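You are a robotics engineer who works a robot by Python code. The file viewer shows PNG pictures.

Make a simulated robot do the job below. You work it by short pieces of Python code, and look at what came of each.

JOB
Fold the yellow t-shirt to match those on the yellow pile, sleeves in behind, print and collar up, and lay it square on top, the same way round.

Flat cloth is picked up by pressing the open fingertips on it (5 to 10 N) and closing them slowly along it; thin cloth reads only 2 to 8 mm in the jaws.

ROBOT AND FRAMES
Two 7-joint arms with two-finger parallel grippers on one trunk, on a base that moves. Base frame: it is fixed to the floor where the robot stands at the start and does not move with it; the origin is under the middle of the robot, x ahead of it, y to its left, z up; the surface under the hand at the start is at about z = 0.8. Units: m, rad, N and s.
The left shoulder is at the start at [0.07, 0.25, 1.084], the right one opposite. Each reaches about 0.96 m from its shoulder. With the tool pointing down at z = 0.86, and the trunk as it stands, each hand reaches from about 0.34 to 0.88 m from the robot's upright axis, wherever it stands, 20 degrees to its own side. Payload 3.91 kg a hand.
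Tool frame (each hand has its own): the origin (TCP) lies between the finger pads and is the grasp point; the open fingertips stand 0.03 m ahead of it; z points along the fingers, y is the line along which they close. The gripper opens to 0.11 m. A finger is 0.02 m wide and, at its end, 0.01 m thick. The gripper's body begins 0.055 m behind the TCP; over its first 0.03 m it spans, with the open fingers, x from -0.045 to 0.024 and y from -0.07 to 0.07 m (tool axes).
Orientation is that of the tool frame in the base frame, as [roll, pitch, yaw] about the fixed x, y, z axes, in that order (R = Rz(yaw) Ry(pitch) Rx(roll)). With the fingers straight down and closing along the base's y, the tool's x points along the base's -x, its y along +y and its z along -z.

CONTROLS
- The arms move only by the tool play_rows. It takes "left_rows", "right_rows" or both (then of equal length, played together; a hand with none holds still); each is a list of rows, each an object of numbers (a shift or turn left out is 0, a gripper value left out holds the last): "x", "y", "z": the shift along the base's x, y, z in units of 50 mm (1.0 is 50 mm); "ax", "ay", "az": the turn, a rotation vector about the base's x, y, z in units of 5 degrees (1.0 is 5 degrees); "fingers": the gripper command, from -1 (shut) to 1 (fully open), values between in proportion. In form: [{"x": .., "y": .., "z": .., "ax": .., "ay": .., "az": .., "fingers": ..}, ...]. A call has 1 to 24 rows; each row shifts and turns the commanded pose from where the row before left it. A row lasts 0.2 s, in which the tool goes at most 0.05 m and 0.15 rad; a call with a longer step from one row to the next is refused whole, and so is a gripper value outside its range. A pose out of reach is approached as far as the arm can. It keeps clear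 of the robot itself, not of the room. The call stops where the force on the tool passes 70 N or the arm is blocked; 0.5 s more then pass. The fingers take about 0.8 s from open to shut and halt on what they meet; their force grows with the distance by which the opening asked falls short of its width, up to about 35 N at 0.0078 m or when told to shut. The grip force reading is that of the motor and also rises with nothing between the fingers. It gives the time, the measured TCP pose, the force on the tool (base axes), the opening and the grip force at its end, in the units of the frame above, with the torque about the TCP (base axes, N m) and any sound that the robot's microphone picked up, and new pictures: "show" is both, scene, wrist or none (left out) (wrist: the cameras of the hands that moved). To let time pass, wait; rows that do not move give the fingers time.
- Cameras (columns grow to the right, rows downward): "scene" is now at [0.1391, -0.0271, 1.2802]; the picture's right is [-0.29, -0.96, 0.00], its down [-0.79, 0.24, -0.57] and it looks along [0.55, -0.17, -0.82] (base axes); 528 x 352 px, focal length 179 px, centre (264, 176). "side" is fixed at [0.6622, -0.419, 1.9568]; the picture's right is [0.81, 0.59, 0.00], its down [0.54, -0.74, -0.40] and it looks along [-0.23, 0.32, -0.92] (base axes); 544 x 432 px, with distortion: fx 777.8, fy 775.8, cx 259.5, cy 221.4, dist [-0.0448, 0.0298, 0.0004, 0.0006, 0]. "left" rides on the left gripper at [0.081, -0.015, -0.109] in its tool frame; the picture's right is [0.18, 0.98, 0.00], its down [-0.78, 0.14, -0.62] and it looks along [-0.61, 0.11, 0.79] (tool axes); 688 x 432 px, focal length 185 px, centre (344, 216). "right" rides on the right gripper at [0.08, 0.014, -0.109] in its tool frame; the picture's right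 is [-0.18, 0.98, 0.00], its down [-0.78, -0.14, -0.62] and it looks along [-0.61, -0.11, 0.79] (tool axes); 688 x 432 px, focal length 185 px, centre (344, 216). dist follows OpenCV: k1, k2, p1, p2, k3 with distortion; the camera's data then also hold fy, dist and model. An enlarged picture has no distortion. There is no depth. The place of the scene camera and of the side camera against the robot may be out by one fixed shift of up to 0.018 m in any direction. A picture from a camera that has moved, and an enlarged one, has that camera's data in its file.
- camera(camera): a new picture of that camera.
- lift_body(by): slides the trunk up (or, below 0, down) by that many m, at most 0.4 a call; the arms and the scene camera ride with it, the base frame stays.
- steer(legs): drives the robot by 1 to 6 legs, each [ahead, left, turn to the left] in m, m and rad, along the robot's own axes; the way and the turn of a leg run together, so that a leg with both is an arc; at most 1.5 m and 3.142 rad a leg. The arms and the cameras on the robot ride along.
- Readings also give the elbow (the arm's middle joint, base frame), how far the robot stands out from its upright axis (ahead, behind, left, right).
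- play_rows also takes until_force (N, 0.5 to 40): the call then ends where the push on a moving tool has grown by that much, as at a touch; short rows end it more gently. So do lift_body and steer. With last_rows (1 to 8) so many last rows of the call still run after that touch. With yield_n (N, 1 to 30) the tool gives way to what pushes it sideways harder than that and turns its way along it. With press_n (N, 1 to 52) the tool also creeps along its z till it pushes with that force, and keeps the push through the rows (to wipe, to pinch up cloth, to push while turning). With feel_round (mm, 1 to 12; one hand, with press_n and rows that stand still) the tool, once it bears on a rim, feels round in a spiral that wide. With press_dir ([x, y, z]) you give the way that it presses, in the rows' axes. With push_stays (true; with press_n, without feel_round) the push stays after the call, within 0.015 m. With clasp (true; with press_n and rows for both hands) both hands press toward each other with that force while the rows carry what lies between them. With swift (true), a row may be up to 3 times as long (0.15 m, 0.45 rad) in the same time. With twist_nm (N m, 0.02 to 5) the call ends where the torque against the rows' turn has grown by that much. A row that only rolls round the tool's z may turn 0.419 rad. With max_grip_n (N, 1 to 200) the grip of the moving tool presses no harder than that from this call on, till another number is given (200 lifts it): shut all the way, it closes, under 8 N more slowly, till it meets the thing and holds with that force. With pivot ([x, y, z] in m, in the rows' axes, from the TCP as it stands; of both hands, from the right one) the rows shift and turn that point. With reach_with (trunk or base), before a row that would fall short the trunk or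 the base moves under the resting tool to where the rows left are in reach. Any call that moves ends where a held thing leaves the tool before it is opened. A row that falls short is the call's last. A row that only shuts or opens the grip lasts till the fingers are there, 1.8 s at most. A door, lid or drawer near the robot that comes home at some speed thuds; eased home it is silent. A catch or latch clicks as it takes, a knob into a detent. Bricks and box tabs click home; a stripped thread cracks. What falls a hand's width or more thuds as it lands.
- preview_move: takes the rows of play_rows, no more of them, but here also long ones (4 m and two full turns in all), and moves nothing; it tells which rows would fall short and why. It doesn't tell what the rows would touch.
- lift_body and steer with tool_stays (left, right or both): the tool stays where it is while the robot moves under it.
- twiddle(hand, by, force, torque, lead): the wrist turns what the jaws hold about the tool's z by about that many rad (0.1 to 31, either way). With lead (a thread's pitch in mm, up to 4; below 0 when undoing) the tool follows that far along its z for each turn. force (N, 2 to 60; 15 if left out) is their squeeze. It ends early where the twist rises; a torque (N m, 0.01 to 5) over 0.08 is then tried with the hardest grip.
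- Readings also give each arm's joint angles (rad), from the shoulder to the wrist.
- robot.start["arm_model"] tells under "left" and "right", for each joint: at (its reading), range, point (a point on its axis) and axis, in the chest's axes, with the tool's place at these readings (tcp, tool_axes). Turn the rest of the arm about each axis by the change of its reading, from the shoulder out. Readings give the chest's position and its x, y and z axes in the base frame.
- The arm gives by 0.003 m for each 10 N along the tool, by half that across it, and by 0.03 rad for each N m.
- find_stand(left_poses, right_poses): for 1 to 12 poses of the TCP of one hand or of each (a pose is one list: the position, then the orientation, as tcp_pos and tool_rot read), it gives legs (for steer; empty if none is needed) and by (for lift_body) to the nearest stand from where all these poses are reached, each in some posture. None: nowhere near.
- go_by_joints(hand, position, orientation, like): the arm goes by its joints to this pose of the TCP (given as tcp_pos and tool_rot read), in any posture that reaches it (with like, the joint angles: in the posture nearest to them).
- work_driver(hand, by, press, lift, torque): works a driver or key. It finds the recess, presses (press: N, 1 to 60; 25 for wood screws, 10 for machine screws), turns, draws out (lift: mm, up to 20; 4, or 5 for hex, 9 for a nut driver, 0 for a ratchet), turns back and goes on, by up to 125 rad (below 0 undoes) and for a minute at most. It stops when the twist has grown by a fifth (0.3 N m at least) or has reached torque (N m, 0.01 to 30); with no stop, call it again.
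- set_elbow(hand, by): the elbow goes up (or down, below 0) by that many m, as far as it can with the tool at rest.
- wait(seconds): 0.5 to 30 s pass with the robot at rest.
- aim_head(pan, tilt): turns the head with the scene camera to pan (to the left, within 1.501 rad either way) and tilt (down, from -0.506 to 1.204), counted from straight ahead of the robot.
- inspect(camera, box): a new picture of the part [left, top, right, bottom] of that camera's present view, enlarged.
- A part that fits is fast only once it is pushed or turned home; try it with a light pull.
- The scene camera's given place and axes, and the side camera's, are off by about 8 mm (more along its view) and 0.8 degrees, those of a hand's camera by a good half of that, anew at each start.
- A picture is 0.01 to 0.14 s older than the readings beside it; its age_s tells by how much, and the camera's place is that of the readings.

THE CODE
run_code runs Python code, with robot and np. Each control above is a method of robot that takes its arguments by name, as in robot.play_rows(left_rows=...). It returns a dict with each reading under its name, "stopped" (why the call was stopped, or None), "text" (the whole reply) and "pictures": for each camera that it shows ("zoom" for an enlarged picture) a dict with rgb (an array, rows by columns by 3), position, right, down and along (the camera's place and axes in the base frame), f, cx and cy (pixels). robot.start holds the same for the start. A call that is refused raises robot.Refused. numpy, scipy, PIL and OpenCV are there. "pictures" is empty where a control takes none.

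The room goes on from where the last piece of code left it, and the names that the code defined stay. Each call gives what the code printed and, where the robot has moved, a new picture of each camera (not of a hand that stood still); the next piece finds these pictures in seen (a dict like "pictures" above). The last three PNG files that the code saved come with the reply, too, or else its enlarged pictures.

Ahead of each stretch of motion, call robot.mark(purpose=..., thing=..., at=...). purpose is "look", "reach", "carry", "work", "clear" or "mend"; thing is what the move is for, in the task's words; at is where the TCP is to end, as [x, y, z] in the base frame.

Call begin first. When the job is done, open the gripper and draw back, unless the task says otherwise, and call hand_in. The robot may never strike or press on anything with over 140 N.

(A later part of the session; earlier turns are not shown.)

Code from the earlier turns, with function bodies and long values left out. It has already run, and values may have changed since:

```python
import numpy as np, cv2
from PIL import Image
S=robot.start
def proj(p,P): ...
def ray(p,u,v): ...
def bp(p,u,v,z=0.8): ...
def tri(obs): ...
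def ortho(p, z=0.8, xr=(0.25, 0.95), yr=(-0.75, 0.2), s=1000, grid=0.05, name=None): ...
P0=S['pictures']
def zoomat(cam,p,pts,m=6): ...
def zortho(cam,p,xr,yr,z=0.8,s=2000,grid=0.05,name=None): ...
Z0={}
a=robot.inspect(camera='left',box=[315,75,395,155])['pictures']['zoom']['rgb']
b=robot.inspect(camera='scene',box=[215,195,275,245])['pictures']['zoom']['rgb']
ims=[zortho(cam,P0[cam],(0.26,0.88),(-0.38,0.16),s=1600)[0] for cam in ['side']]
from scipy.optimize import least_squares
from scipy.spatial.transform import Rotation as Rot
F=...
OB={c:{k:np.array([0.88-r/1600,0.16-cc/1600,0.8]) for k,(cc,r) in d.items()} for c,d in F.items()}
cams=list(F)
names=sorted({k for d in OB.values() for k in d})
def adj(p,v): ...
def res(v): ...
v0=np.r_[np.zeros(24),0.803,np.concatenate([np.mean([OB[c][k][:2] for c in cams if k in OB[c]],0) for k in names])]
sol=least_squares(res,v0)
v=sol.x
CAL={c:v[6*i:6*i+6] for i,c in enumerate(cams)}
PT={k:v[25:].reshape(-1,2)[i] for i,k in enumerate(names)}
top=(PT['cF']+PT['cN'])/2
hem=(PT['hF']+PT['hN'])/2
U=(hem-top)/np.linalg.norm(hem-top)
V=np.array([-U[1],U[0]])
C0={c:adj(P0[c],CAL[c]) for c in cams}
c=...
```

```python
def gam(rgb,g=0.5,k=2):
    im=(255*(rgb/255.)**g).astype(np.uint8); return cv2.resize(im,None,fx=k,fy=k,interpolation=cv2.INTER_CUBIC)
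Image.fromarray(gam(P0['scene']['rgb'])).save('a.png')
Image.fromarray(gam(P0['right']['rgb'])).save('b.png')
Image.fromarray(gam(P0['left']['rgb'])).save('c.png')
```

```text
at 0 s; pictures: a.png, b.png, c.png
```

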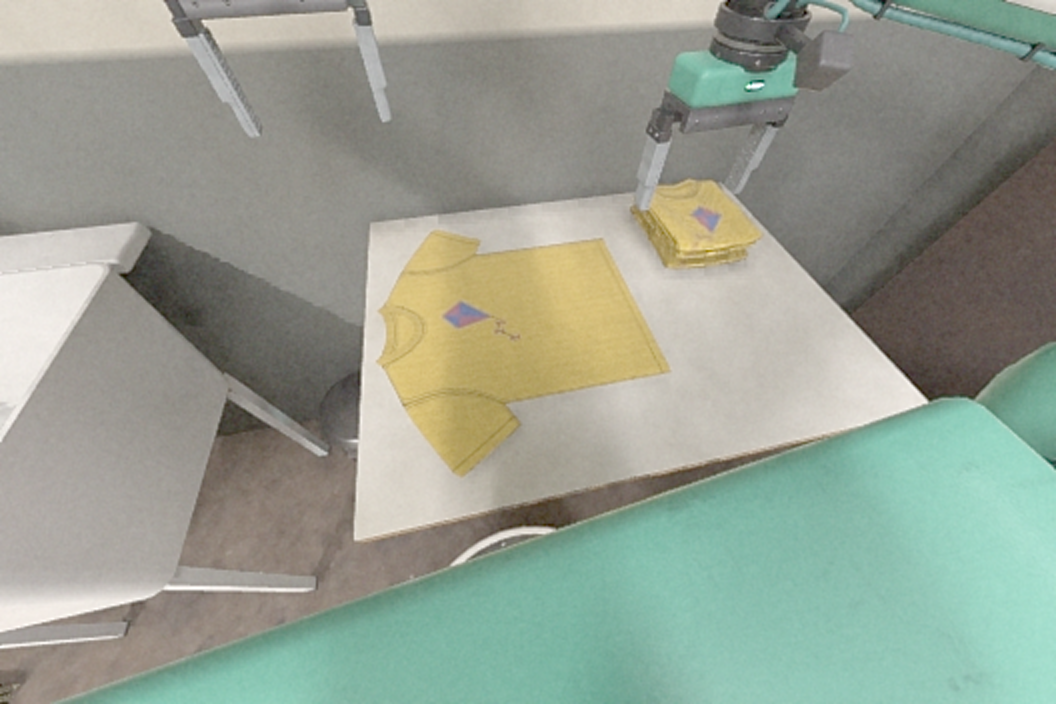

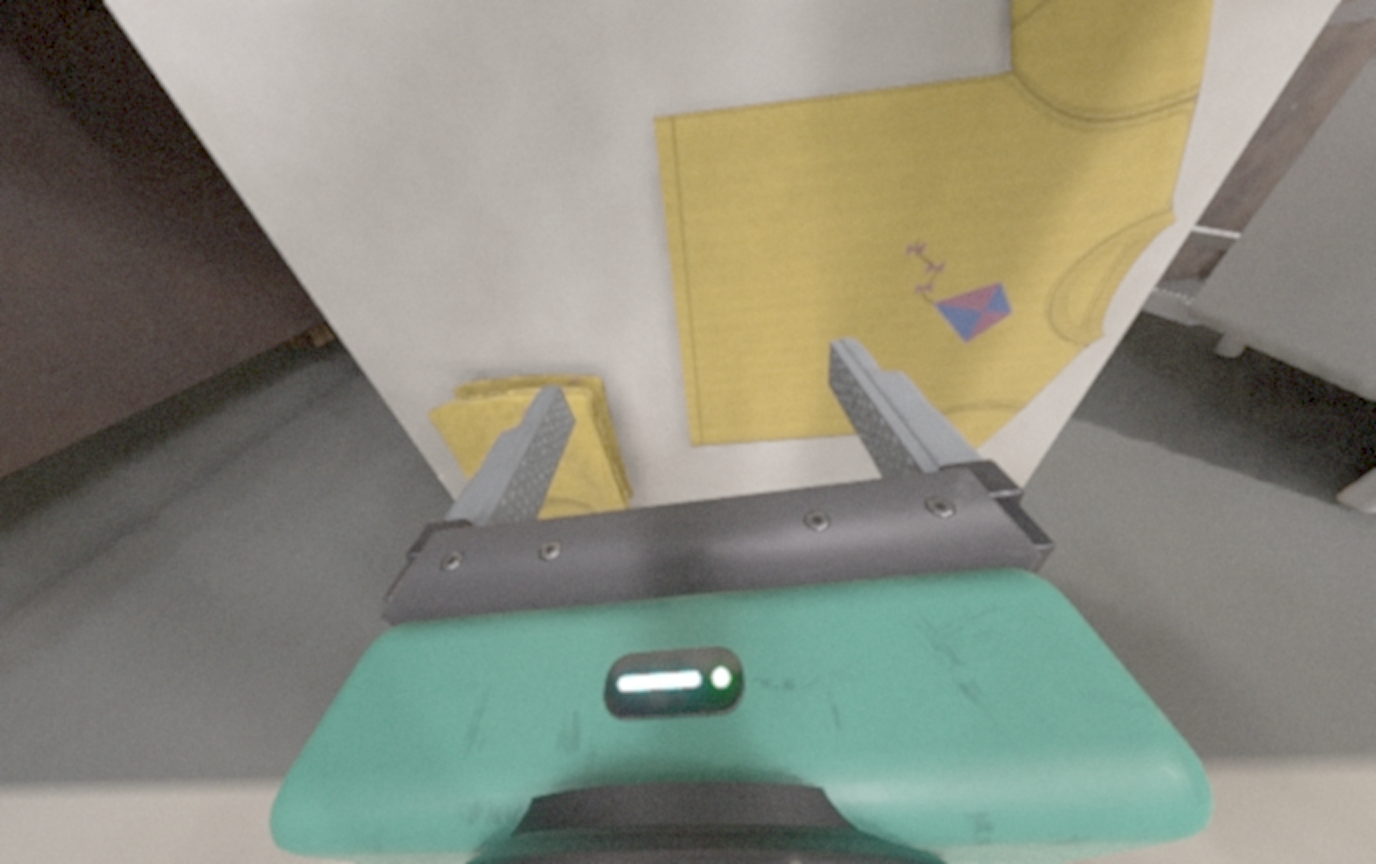

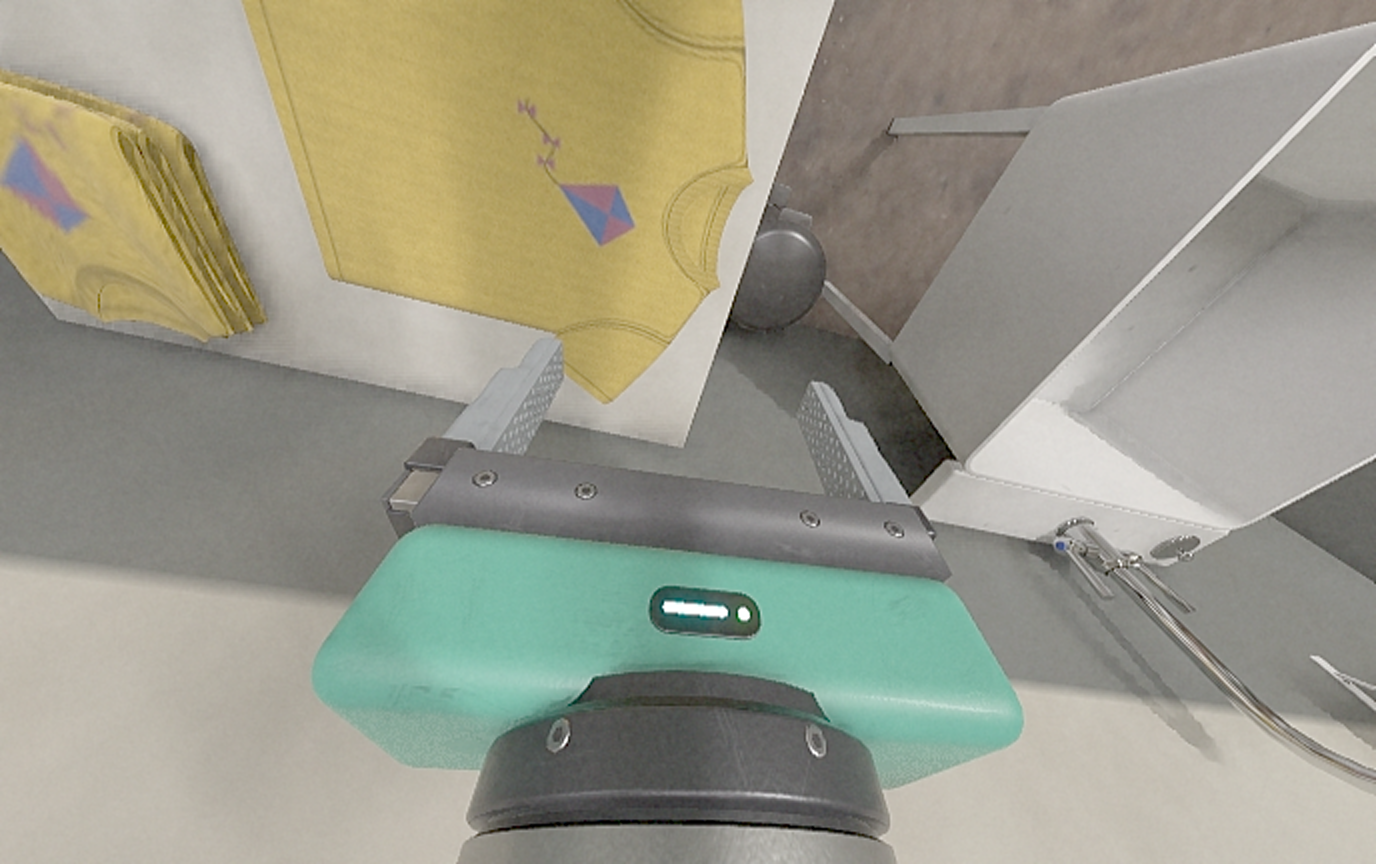

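```python
print('wall foot',bp(C0['scene'],108,218,0),bp(C0['left'],405,165,0),bp(C0['left'],428,169,0))
def plane(p,a,b):
    n=np.cross(ray(p,*a),ray(p,*b)); n/=np.linalg.norm(n); return n,n@p['position']
n1,d1=plane(C0['scene'],(425,156),(528,72.5)); n2,d2=plane(C0['right'],(0,237.5),(150,167))
dr=np.cross(n1,n2); dr/=np.linalg.norm(dr); print('dir',dr,n1,n2)
for z in (0,0.5,1.0): print(np.linalg.solve(np.array([n1,n2,[0,0,1]]),[d1,d2,z]))
print([bp(C0['right'],*a,0) for a in [(0,237.5),(150,167),(160,168)]],[bp(C0['scene'],*a,0) for a in [(425,156),(528,72.5)]])
print('table near', bp(C0['scene'],178,270), bp(C0['scene'],463,202))
print('sink',tri([(C0['scene'],75,114),(C0['left'],455,252)]), bp(C0['scene'],157,292,0), bp(C0['left'],446,63,0))
for hand in ['left','right']:
    print(robot.find_stand(**{hand+'_poses':[[0.56,-0.45 if hand=='left' else -0.59,0.89,np.pi,0,np.pi/2 if hand=='left' else -np.pi/2],[0.76,-0.46 if hand=='left' else -0.6,1.1,np.pi,0,np.pi/2 if hand=='left' else -np.pi/2]]}))
```

```text
wall foot [0.94659046 0.93444073 0.        ] [0.92430293 0.56490882 0.        ] [0.9246875  0.73858517 0.        ]
dir [ 0.02546726 -0.19304766  0.98085882] [-0.95283202 -0.301519   -0.03460387] [0.98432449 0.17613159 0.00910808]
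[ 0.52309153 -1.07427306  0.        ]
[ 0.53607366 -1.17268052  0.5       ]
[ 0.54905578 -1.27108799  1.        ]
[array([ 0.94944314, -3.45697067,  0.        ]), array([ 0.62514695, -1.64461737,  0.        ]), array([ 0.6432131 , -1.58493652,  0.        ])] [array([ 0.75288859, -1.80045612,  0.        ]), array([ 1.61043502, -4.51039376,  0.        ])]
table near [0.25302641 0.15943806 0.8       ] [ 0.19266844 -0.64813824  0.8       ]
sink (array([0.86776831, 0.47409447, 0.86222434]), [array([0.1, 0. ]), array([0.1, 0. ])]) [0.35658549 0.57649389 0.        ] [0.35861509 0.56986722 0.        ]
{'stopped': None, 'text': 'legs: [[0.15, -0.075, 0.0], [0.0, 0.0, -1.047]]\nby: 0.0', 'legs': [[0.15, -0.075, 0.0], [0.0, 0.0, -1.047]], 'by': 0.0, 'pictures': {}}
{'stopped': None, 'text': 'legs: [[0.15, -0.075, 0.0]]\nby: 0.1', 'legs': [[0.15, -0.075, 0.0]], 'by': 0.1, 'pictures': {}}
at 0 s; pictures: scene, side
```

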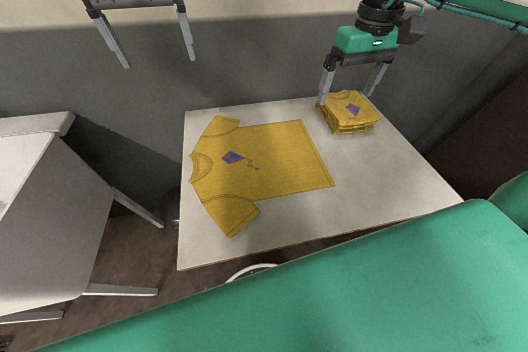

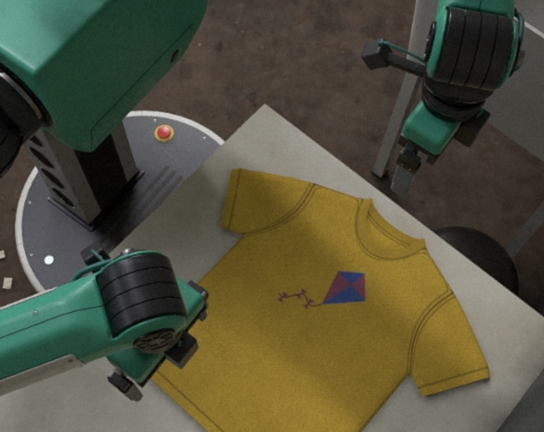

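```python
for a in [(7,283),(2,254),(16,230),(25,180),(40,300),(165,112),(222,143)]:
    print(a,np.round(bp(C0['side'],*a,0.01),3),np.round(bp(C0['side'],*a,0.2),3),np.round(bp(C0['side'],*a,0.3),3))
a=robot.inspect(camera='side',box=[0,200,130,330])['pictures']['zoom']['rgb']
Image.fromarray(gam(a,0.7,2)).save('a.png')
a=robot.inspect(camera='side',box=[0,60,290,330])['pictures']['zoom']['rgb']
Image.fromarray(gam(a,0.7,2)).save('b.png')
```

```text
(7, 283) [-0.243 -0.289  0.01 ] [-0.154 -0.301  0.2  ] [-0.107 -0.308  0.3  ]
(2, 254) [-0.311 -0.238  0.01 ] [-0.215 -0.255  0.2  ] [-0.165 -0.264  0.3  ]
(16, 230) [-0.329 -0.165  0.01 ] [-0.232 -0.189  0.2  ] [-0.18  -0.202  0.3  ]
(25, 180) [-0.414 -0.04   0.01 ] [-0.308 -0.077  0.2  ] [-0.252 -0.096  0.3  ]
(40, 300) [-0.142 -0.271  0.01 ] [-0.062 -0.285  0.2  ] [-0.021 -0.292  0.3  ]
(165, 112) [-0.242  0.362  0.01 ] [-0.153  0.286  0.2  ] [-0.106  0.245  0.3  ]
(222, 143) [-0.048  0.38   0.01 ] [0.022 0.302 0.2  ] [0.059 0.261 0.3  ]
at 0 s; pictures: a.png, b.png
```

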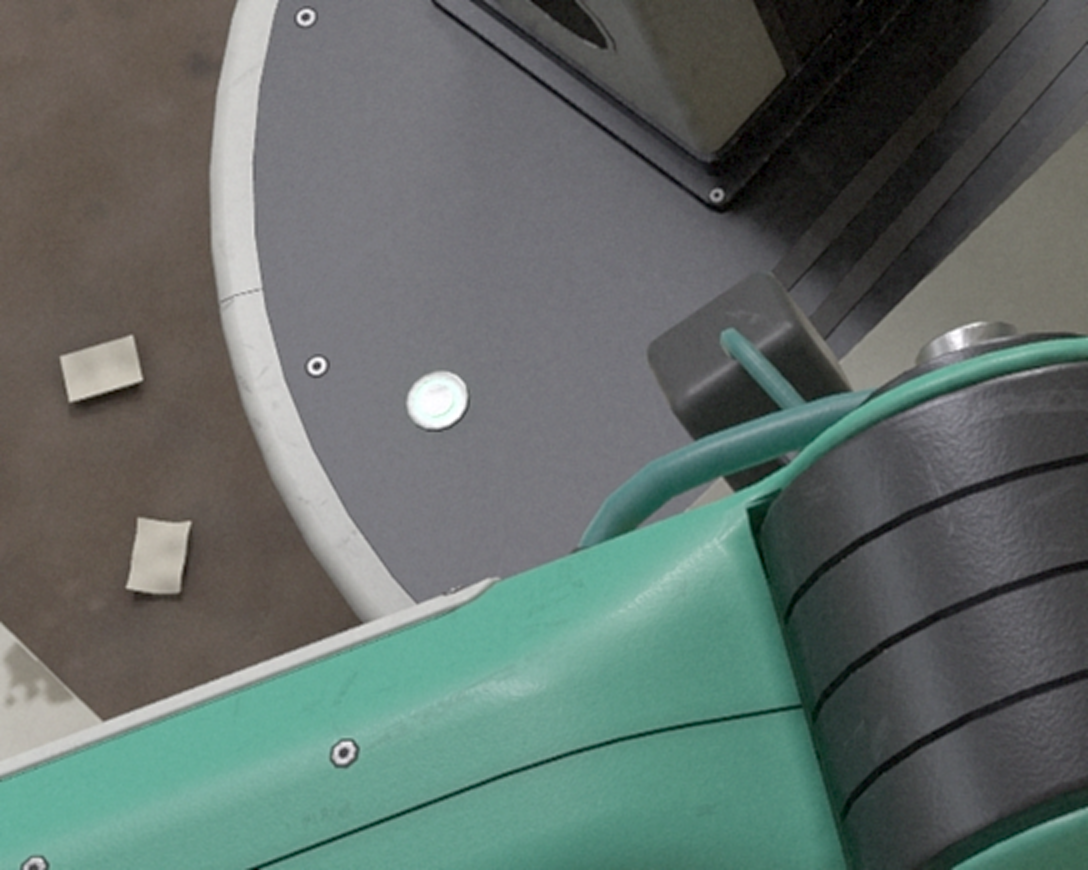

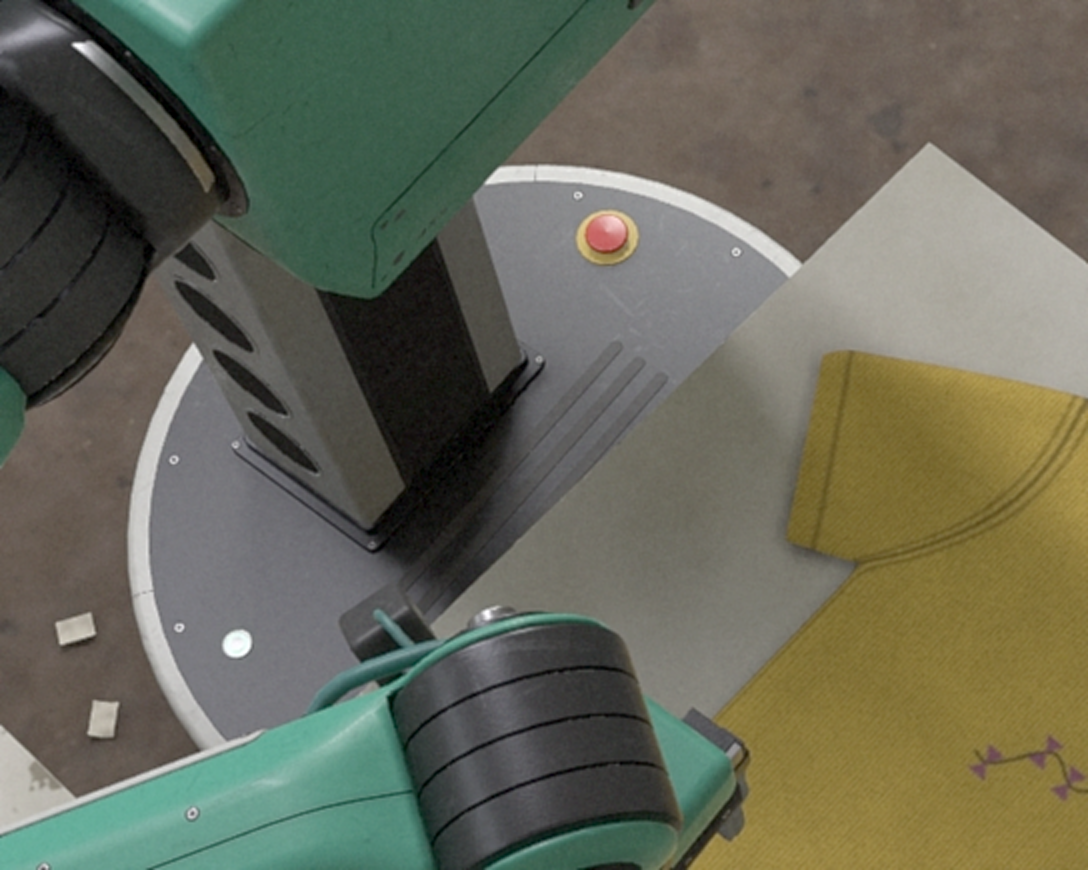

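```python
STATE=dict(S)
def upd(r):
    global STATE
    STATE.update({k:v for k,v in r.items() if k!='pictures'}); return r
def cur(h): return np.array(STATE[h+'_tcp_pos'],float), Rot.from_euler('xyz',STATE[h+'_tool_rot']).as_matrix()
def Rdown(psi):
    c,s=np.cos(psi),np.sin(psi); return np.array([[c,s,0],[s,-c,0],[0,0,-1.]]).T
def fing(w): return float(np.clip(w/0.11*2-1,-1,1))
def rows_from(h,poses,fingers=None,start=None):
    p,R=start if start is not None else cur(h); rows=[]
    for i,(q,Q) in enumerate(poses):
        d=(q-p)/0.05; a=Rot.from_matrix(Q@R.T).as_rotvec()/np.radians(5)
        row=dict(x=float(d[0]),y=float(d[1]),z=float(d[2]),ax=float(a[0]),ay=float(a[1]),az=float(a[2]))
        if fingers is not None and fingers[i] is not None: row['fingers']=float(fingers[i])
        rows.append(row); p,R=q,Q
    return rows
def slerp(R0,R1,t): return Rot.from_rotvec(Rot.from_matrix(R1@R0.T).as_rotvec()*t).as_matrix()@R0
def ease(n,k=0.25):
    # trapezoid speed profile
    t=(np.arange(n)+0.5)/n; w=np.minimum(1,np.minimum(t,1-t)/k+0.15); return np.cumsum(w)/w.sum()
U3=np.r_[U,0];V3=np.r_[V,0];ZT=0.798
def W(u,s,h=0): return np.r_[top+u*U+s*V,ZT+h]
psi=np.arctan2(-U[1],-U[0]); R1=Rdown(psi)
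def tiltR(R,dirv,ang):
    # fingers lean to point toward dirv
    return Rot.from_rotvec(np.cross([0,0,-1],dirv)*ang).as_matrix()@R
def tip2tcp(p,R): return p-0.03*R[:,2]
UL,UR=0.045,0.425
way=[(-0.09,0.05,0),(-0.09,0,0),(-0.03,0.2,0),(-0.02,0.35,0),(0.16,0.16,0),(0.08,0.08,20),(0.0,0.01,35),(-0.04,0.08,35)]
kw={}
for h,u in (('left',UL),('right',UR)):
    ps=[]
    for s,hh,t in way:
        R=tiltR(R1,V3,np.radians(t)); ps.append((tip2tcp(W(u,s,hh),R),R))
    kw[h+'_rows']=rows_from(h,ps)
r=robot.preview_move(**kw); print(r['text'])
```

```text
every row is in reach
at 0 s; pictures: scene, side
```

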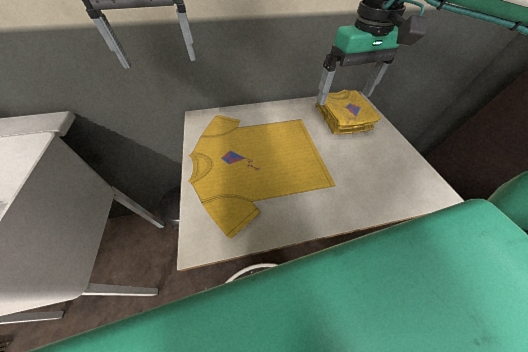

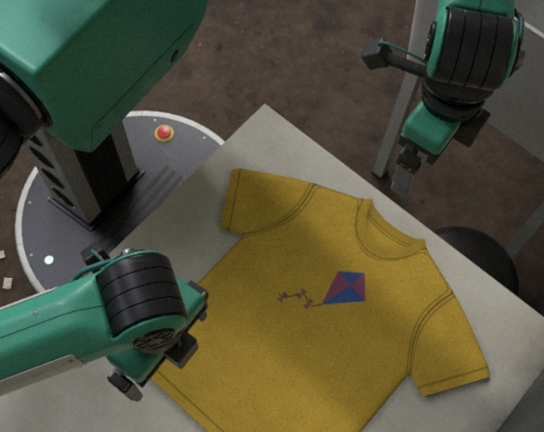

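```python
def line(h,q,Q,n,k=0.25):
    p,R=cur(h); return [(p+(q-p)*t,slerp(R,Q,t)) for t in ease(n,k)]
def brief(r):
    print('stopped',r['stopped'],'t',r['t'])
    for h in ('left','right'):
        print(h,r[h+'_tcp_pos'],r[h+'_tool_rot'],'F',r[h+'_wrist_force'],'w',r[h+'_gripper_width'],r[h+'_finger_force'],'q',r[h+'_joint angles'],'elb',r[h+'_elbow'])
    print('chest',r['chest position'],r['robot x, y, heading'])
n=16; W0=0.045
gl=tip2tcp(W(UL,-0.09,0.035),R1); gr=tip2tcp(W(UR,-0.09,0.035),R1)
fs=[fing(0.11+(W0-0.11)*min(1,(i+1)/8)) for i in range(n)]
robot.mark(purpose='reach',thing='yellow t-shirt, near fold line at shoulder and hem',at=[float(x) for x in gl-[0,0,0.035]])
r=upd(robot.play_rows(left_rows=rows_from('left',line('left',gl,R1,n),fs),right_rows=rows_from('right',line('right',gr,R1,n),fs),show='both'))
brief(r); print(gl,gr)
P1=r['pictures']
```

```text
stopped None t 4.4
left [0.4599, 0.0803, 0.864] [3.142, 0.002, 1.478] F [0.5, -0.1, -0.1] w 0.0446 0.1 q [1.681, 0.557, -1.772, 2.087, 1.58, -1.398, -0.143] elb [0.418, 0.445, 1.1182]
right [0.426, -0.2991, 0.8648] [-3.136, -0.002, 1.482] F [-0.3, 0.1, -0.1] w 0.0446 0.0 q [1.993, 1.145, -2.142, 2.285, -1.559, 1.321, -0.393] elb [0.2391, -0.6069, 1.1479]
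chest [0.0034, -0.0009, 1.0832] [0.0002, 0.0008, -0.004]
[0.46094291 0.07877623 0.863     ] [ 0.42679549 -0.29968639  0.863     ]
at 4 s; pictures: scene, right, left, side
```

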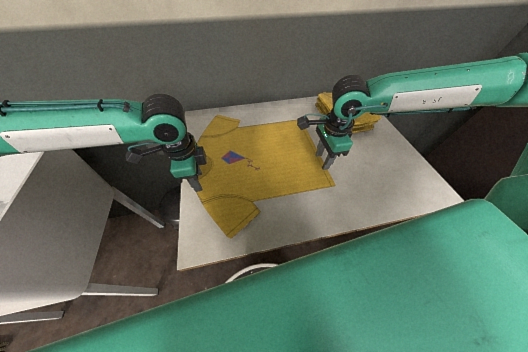

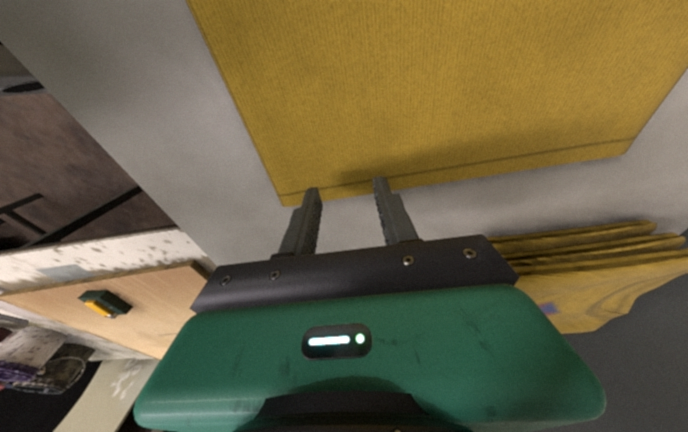

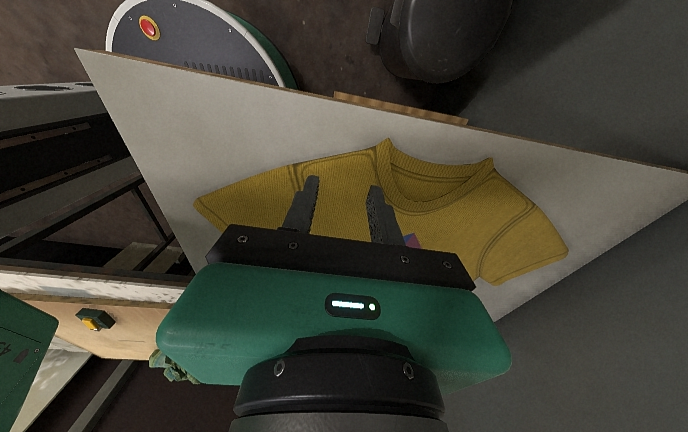

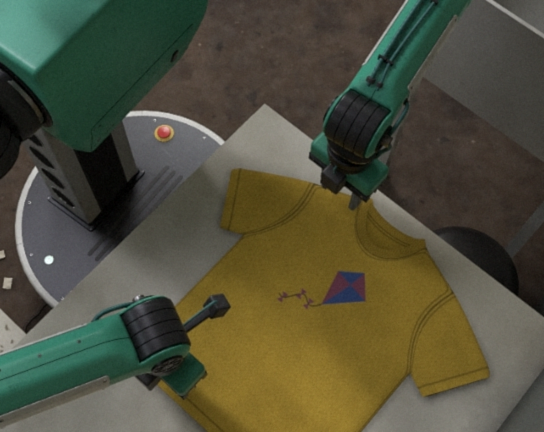

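```python
def ortho_uv(p,h=0.003,ur=(-0.05,0.5),sr=(-0.3,0.3),s=1500,grid=0.05,name=None,marks=()):
    # picture: up = +V (far), right = +U (hem)
    ss=np.arange(sr[1],sr[0],-1/s); us=np.arange(ur[0],ur[1],1/s)
    Sg,Ug=np.meshgrid(ss,us,indexing='ij')
    P=np.r_[top,ZT+h]+Ug[...,None]*U3+Sg[...,None]*V3
    uv=proj(p,P).astype(np.float32)
    im=cv2.remap(np.ascontiguousarray(p['rgb']),uv[...,0]-0.5,uv[...,1]-0.5,cv2.INTER_CUBIC)
    im=(255*(im/255.)**0.75).astype(np.uint8)
    ov=im.copy()
    for x in np.arange(np.ceil(sr[0]/grid)*grid,sr[1],grid):
        rr=int(round((sr[1]-x)*s)); cv2.line(ov,(0,rr),(im.shape[1],rr),(0,255,255),1)
        for o in (im,ov): cv2.putText(o,'%.2f'%x,(2,rr-2),0,0.4,(255,255,255),1)
    for y in np.arange(np.ceil(ur[0]/grid)*grid,ur[1],grid):
        c=int(round((y-ur[0])*s)); cv2.line(ov,(c,0),(c,im.shape[0]),(0,255,255),1)
        for o in (im,ov): cv2.putText(o,'%.2f'%y,(c+2,12),0,0.4,(255,255,255),1)
    im=cv2.addWeighted(im,0.7,ov,0.3,0)
    for m in marks:
        d=np.asarray(m)[:2]-top; cv2.circle(im,(int((d@U-ur[0])*s),int((sr[1]-d@V)*s)),3,(255,0,0),-1)
    if name: Image.fromarray(im).save(name)
    return im
def tipcorners(h):
    p,R=cur(h); w=STATE[h+'_gripper_width']
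    return [p+R@np.array([a,b*(w/2+c),0.03]) for a in(-0.01,0.01) for b in(-1,1) for c in (0,0.01)]
ims=[]
for h,ur in (('left',(-0.04,0.16)),('right',(0.30,0.50))):
    p=P1[h]; ims.append(ortho_uv(p,ur=ur,sr=(-0.2,0.2),s=2200,marks=tipcorners(h)))
Image.fromarray(np.hstack(ims)).save('a.png')
ims=[]
for h in ('left','right'):
    q=robot.inspect(camera=h,box=[270,140,430,240])['pictures']['zoom']; im=q['rgb'].copy()
    for c in tipcorners(h):
        uv=proj(q,c); cv2.circle(im,(int(uv[0]),int(uv[1])),2,(255,0,0),-1)
    ims.append(im)
Image.fromarray(gam(np.hstack(ims),0.7,1)).save('b.png')
print('tape measure',tri([(P1['left'],94,319),(P1['right'],104,303)]))
```

```text
tape measure (array([-0.26858318, -0.50834331,  0.72882659]), [array([-4.6,  3.6]), array([ 4.7, -4.1])])
at 4 s; pictures: a.png, b.png
```

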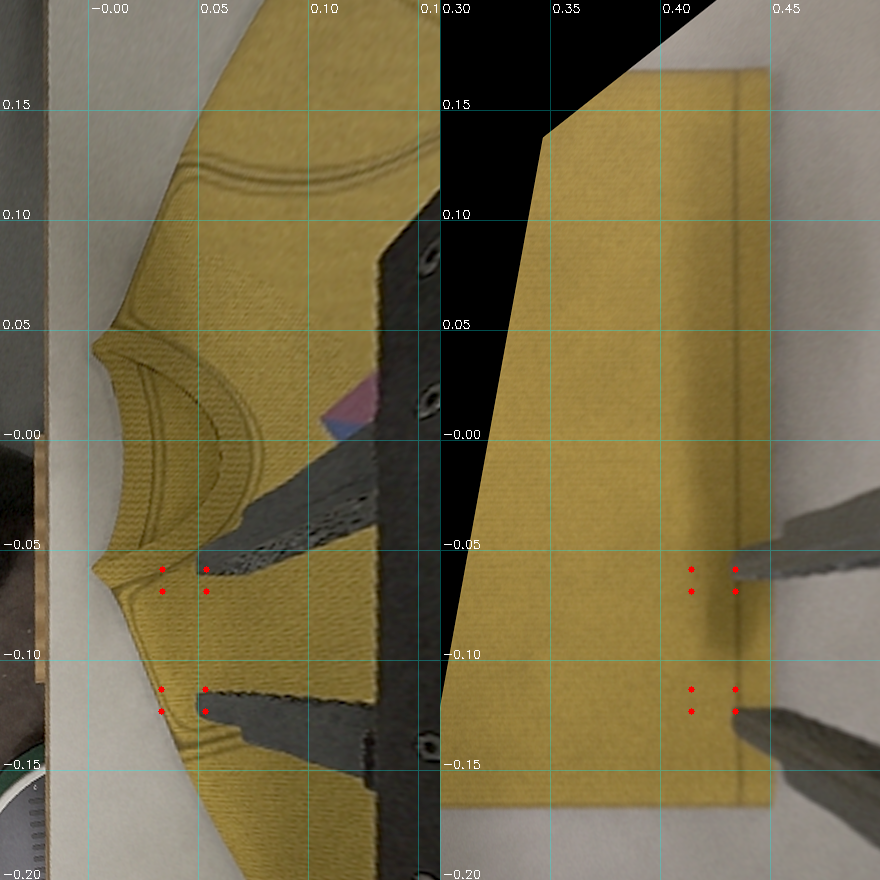

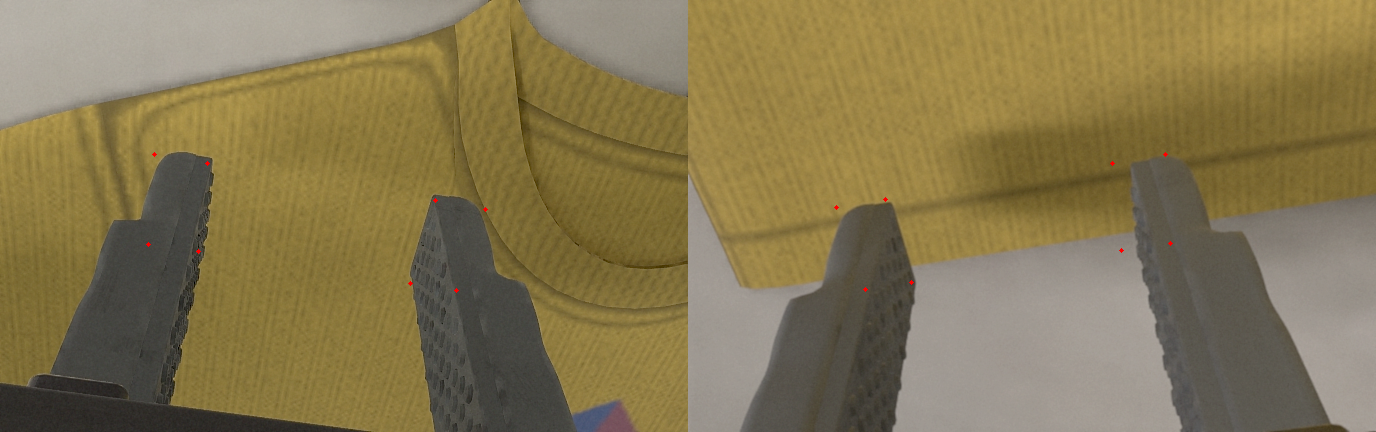

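```python
UL=0.049
gl=tip2tcp(W(UL,-0.09,0.006),R1); gr=tip2tcp(W(UR,-0.09,0.010),R1)
n=4
r=upd(robot.play_rows(left_rows=rows_from('left',line('left',gl,R1,n)),right_rows=rows_from('right',line('right',gr,R1,n))))
brief(r)
r=upd(robot.play_rows(left_rows=[{}]*3,right_rows=[{}]*3,press_n=7,show='wrist'))
print(r['text'])
```

```text
stopped None t 5.8
left [0.4602, 0.0738, 0.8333] [-3.14, 0.002, 1.478] F [0.1, 0.1, -0.1] w 0.0446 0.0 q [1.641, 0.531, -1.815, 2.07, 1.522, -1.356, -0.127] elb [0.424, 0.436, 1.1042]
right [0.4267, -0.3, 0.838] [3.138, -0.002, 1.482] F [-0.1, 0.0, 0.1] w 0.0446 0.1 q [1.934, 1.138, -2.162, 2.276, -1.63, 1.274, -0.377] elb [0.2451, -0.606, 1.1379]
chest [0.0036, -0.001, 1.0834] [0.0002, 0.0008, -0.004]
t: 6.8
left_tcp_pos: [0.4603, 0.0746, 0.8299]
left_tool_rot: [3.142, 0.004, 1.478]
left_wrist_force: [-0.1, 1.6, 7.5]
left_mean force: [-0.19, 0.31, 3.32]
left_torque: [0.04, 0.06, 0.01]
left_gripper_width: 0.0445
left_finger_force: 0.0
left_joint angles: [1.634, 0.531, -1.817, 2.066, 1.513, -1.353, -0.129]
left_elbow: [0.4239, 0.4361, 1.1011]
right_tcp_pos: [0.4266, -0.3001, 0.8319]
right_tool_rot: [3.138, -0.002, 1.482]
right_wrist_force: [0.5, 0.6, 2.4]
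right_mean force: [0.22, 0.29, 0.81]
right_torque: [0.0, 0.02, -0.01]
right_gripper_width: 0.0445
right_finger_force: 0.1
right_joint angles: [1.92, 1.134, -2.166, 2.272, -1.644, 1.262, -0.375]
right_elbow: [0.2471, -0.606, 1.1361]
left joints allow a turn about the tool's z of: [2.793, -3.142]
right joints allow a turn about the tool's z of: [3.316, -2.618]
trunk travel left (down, up): [-0.519, 0.421]
robot x, y, heading: [0.0002, 0.0008, -0.004]
stands out: [0.52, 0.29, 0.51, 0.69]
chest position: [0.0032, -0.0008, 1.0837]
chest axes: [[1.0, 0.0001, -0.0028], [0.0, 1.0, 0.0007], [0.0028, -0.0007, 1.0]]
head pan, tilt: [-0.297, 0.96]
at 7 s; pictures: scene, right, left, side
```

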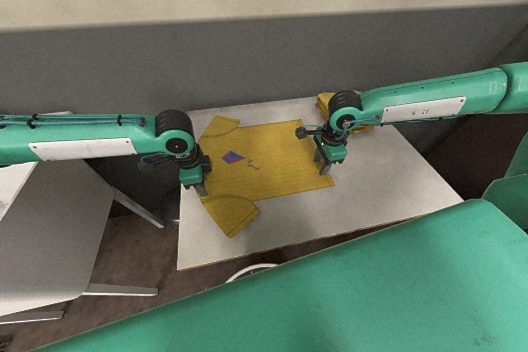

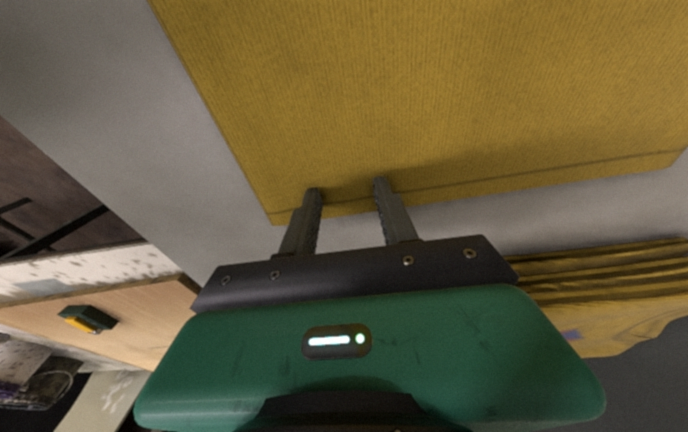

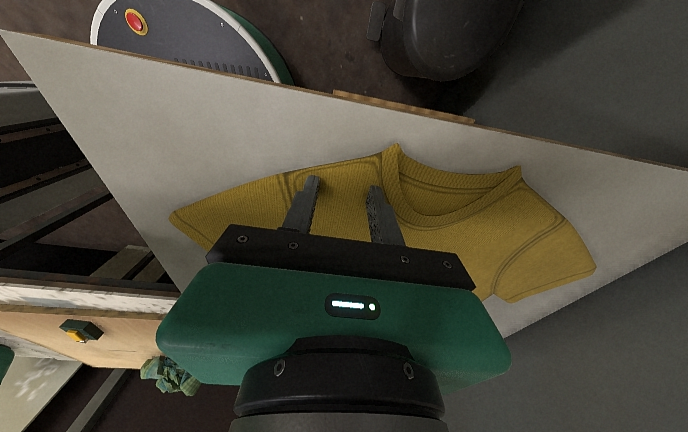

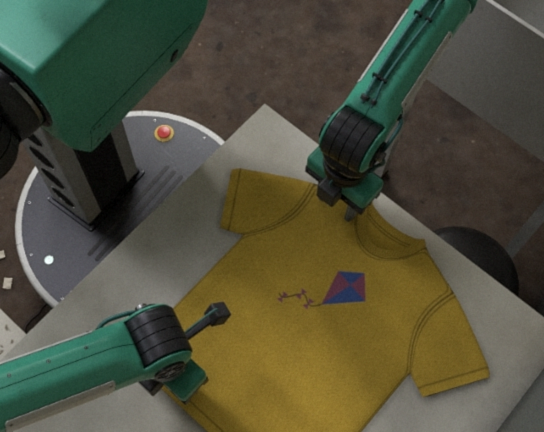

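```python
robot.mark(purpose='work',thing='yellow t-shirt: pinch up the near fold line',at=[0.46,0.075,0.83])
ws=[0.04,0.035,0.03,0.025,0.02,0.015,0.010,0.005,0.0]
rows=[{}]*3+[{'fingers':fing(w)} for w in ws]+[{}]
r=upd(robot.play_rows(left_rows=rows,right_rows=rows,press_n=7,show='both'))
brief(r)
ims=[robot.inspect(camera=h,box=[264,130,424,240])['pictures']['zoom']['rgb'] for h in ('left','right')]
Image.fromarray(gam(np.hstack(ims),0.7,1)).save('b.png')
```

```text
stopped None t 16.0
left [0.4608, 0.0741, 0.83] [3.138, 0.002, 1.487] F [-0.5, -1.1, 6.8] w 0.0057 6.0 q [1.634, 0.531, -1.817, 2.065, 1.511, -1.354, -0.12] elb [0.4249, 0.4349, 1.1009]
right [0.4266, -0.2997, 0.8315] [3.135, 0.0, 1.484] F [0.4, 0.3, 7.5] w 0.003 35.0 q [1.911, 1.134, -2.159, 2.274, -1.651, 1.265, -0.372] elb [0.2469, -0.606, 1.1349]
chest [0.0029, -0.0007, 1.0836] [0.0002, 0.0008, -0.004]
at 16 s; pictures: scene, right, left, side, b.png
```

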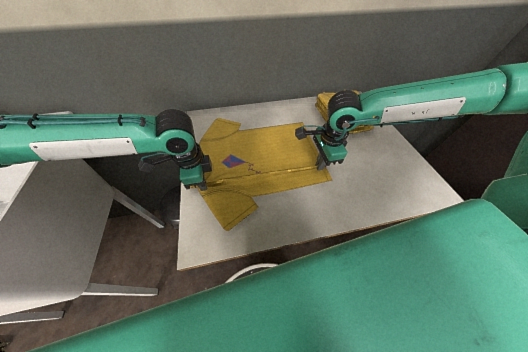

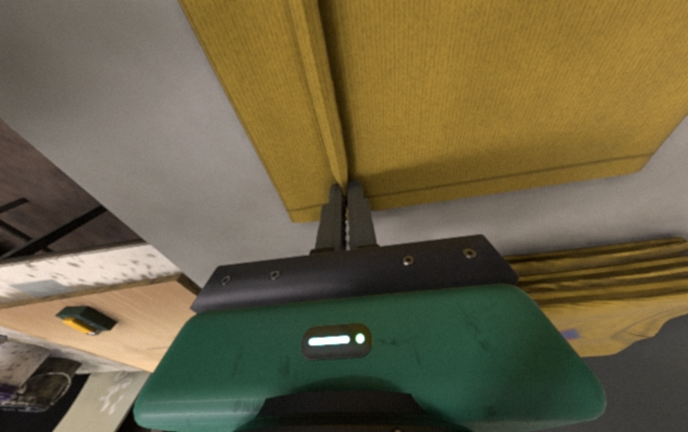

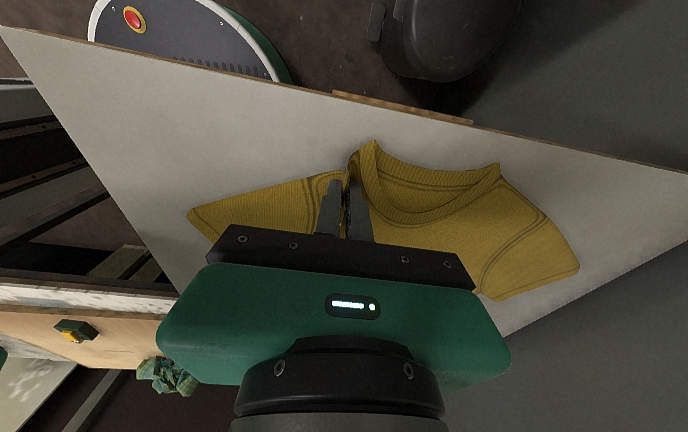

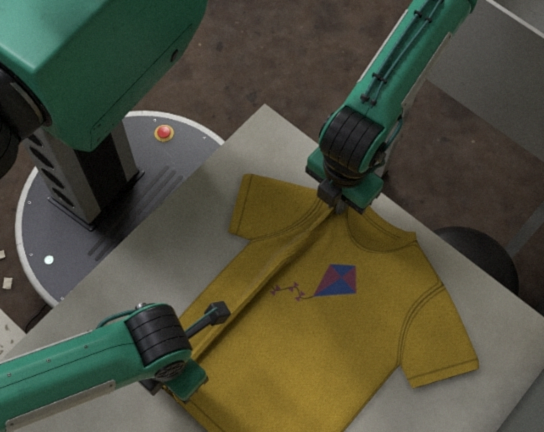

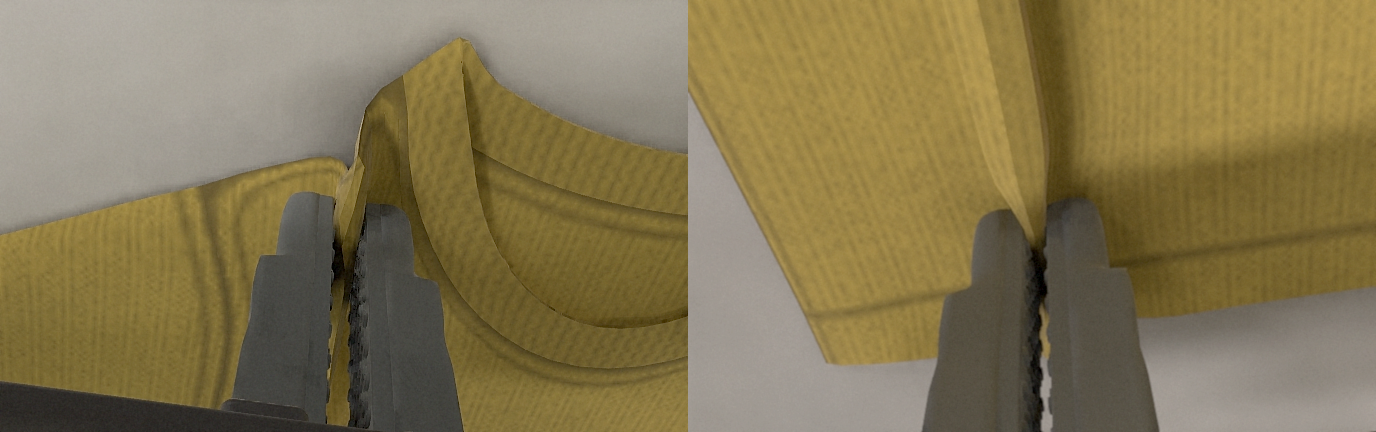

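```python
ZT=0.80
def pose(h,s,hh,t=0,du=0):
    R=tiltR(R1,V3,np.radians(t)); u=(UL-du if h=='left' else UR+du)
    return tip2tcp(W(u,s,hh),R),R
def path(h,way,n,k=0.25):
    # way: list of (pos,R); smooth constant-speed polyline with eased ends
    pts=[cur(h)]+way
    L=np.r_[0,np.cumsum([max(np.linalg.norm(b[0]-a[0]),0.15*Rot.from_matrix(b[1]@a[1].T).magnitude(),1e-6) for a,b in zip(pts,pts[1:])])]
    out=[]
    for t in ease(n,k)*L[-1]:
        i=min(np.searchsorted(L,t-1e-9)-1,len(pts)-2); i=max(i,0); f=(t-L[i])/(L[i+1]-L[i])
        out.append((pts[i][0]+(pts[i+1][0]-pts[i][0])*f,slerp(pts[i][1],pts[i+1][1],f)))
    return out
def both(ways,n,k=0.25,fs=None,**kw):
    return upd(robot.play_rows(**{h+'_rows':rows_from(h,path(h,ways[h],n,k),fs) for h in ways},**kw))
robot.mark(purpose='work',thing='yellow t-shirt: lift by the near fold line so both sides hang',at=[float(x) for x in pose('left',-0.02,0.35)[0]])
r=both({h:[pose(h,-0.088,0.02),pose(h,-0.07,0.10,du=0.001)] for h in ('left','right')},7,show='both')
brief(r); P2=r['pictures']
robot.inspect(camera='scene',box=[170,90,370,230]);
```

```text
stopped None t 18.2
left [0.4806, 0.074, 0.9266] [-3.135, -0.002, 1.478] F [-0.2, -0.5, -0.5] w 0.0053 3.6 q [1.768, 0.539, -1.698, 2.016, 1.714, -1.477, -0.204] elb [0.417, 0.439, 1.151]
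right [0.4464, -0.3026, 0.9278] [-3.136, 0.003, 1.475] F [0.0, 0.8, -0.3] w 0.003 35.0 q [2.073, 1.134, -2.044, 2.222, -1.412, 1.443, -0.447] elb [0.2369, -0.6049, 1.1658]
chest [0.0038, -0.001, 1.0839] [0.0002, 0.0008, -0.004]
at 18 s; pictures: scene, right, left, side, 037_zoom.png
```

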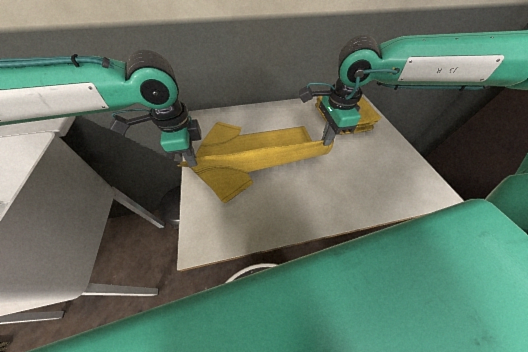

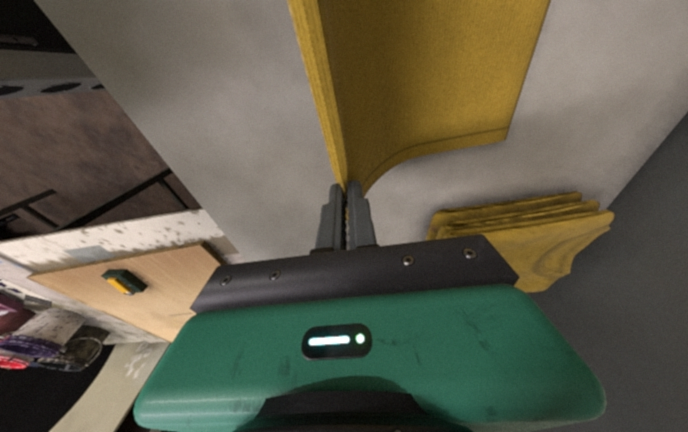

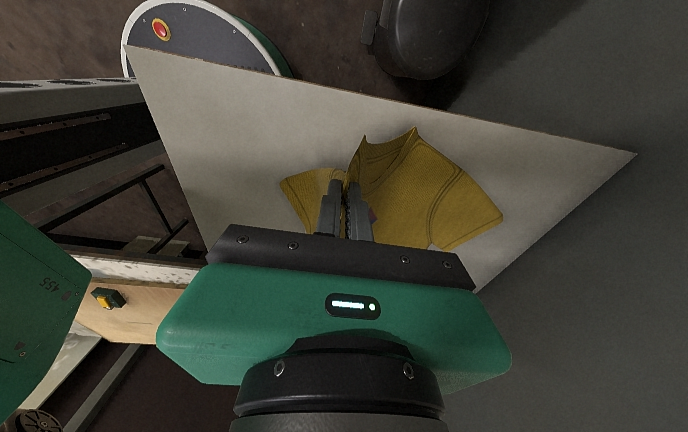

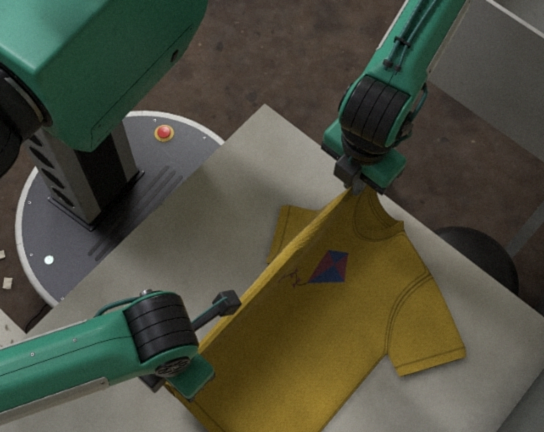

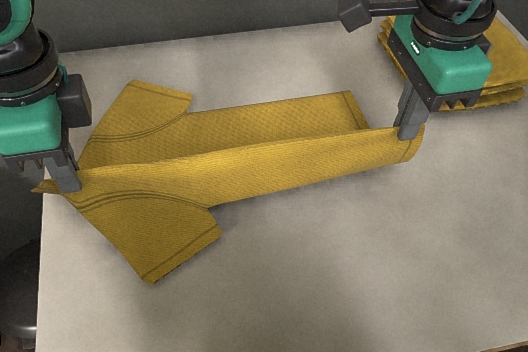

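```python
r=both({h:[pose(h,-0.058,0.16,du=0.001)] for h in ('left','right')},5,fs=[-1]*5,show='both')
brief(r)
robot.inspect(camera='left',box=[264,130,424,240]);
```

```text
stopped None t 19.7
left [0.4924, 0.0728, 0.9896] [3.14, 0.0, 1.478] F [0.0, -0.6, -0.5] w 0.0053 4.1 q [1.855, 0.534, -1.632, 1.957, 1.822, -1.555, -0.25] elb [0.411, 0.4361, 1.1821]
right [0.4596, -0.3034, 0.9897] [-3.141, 0.005, 1.482] F [-0.3, 0.6, -0.1] w 0.003 35.3 q [2.171, 1.108, -1.983, 2.155, -1.29, 1.545, -0.494] elb [0.2359, -0.6001, 1.1868]
chest [0.0038, -0.0006, 1.0833] [0.0002, 0.0008, -0.004]
at 20 s; pictures: scene, right, left, side, 040_zoom.png
```

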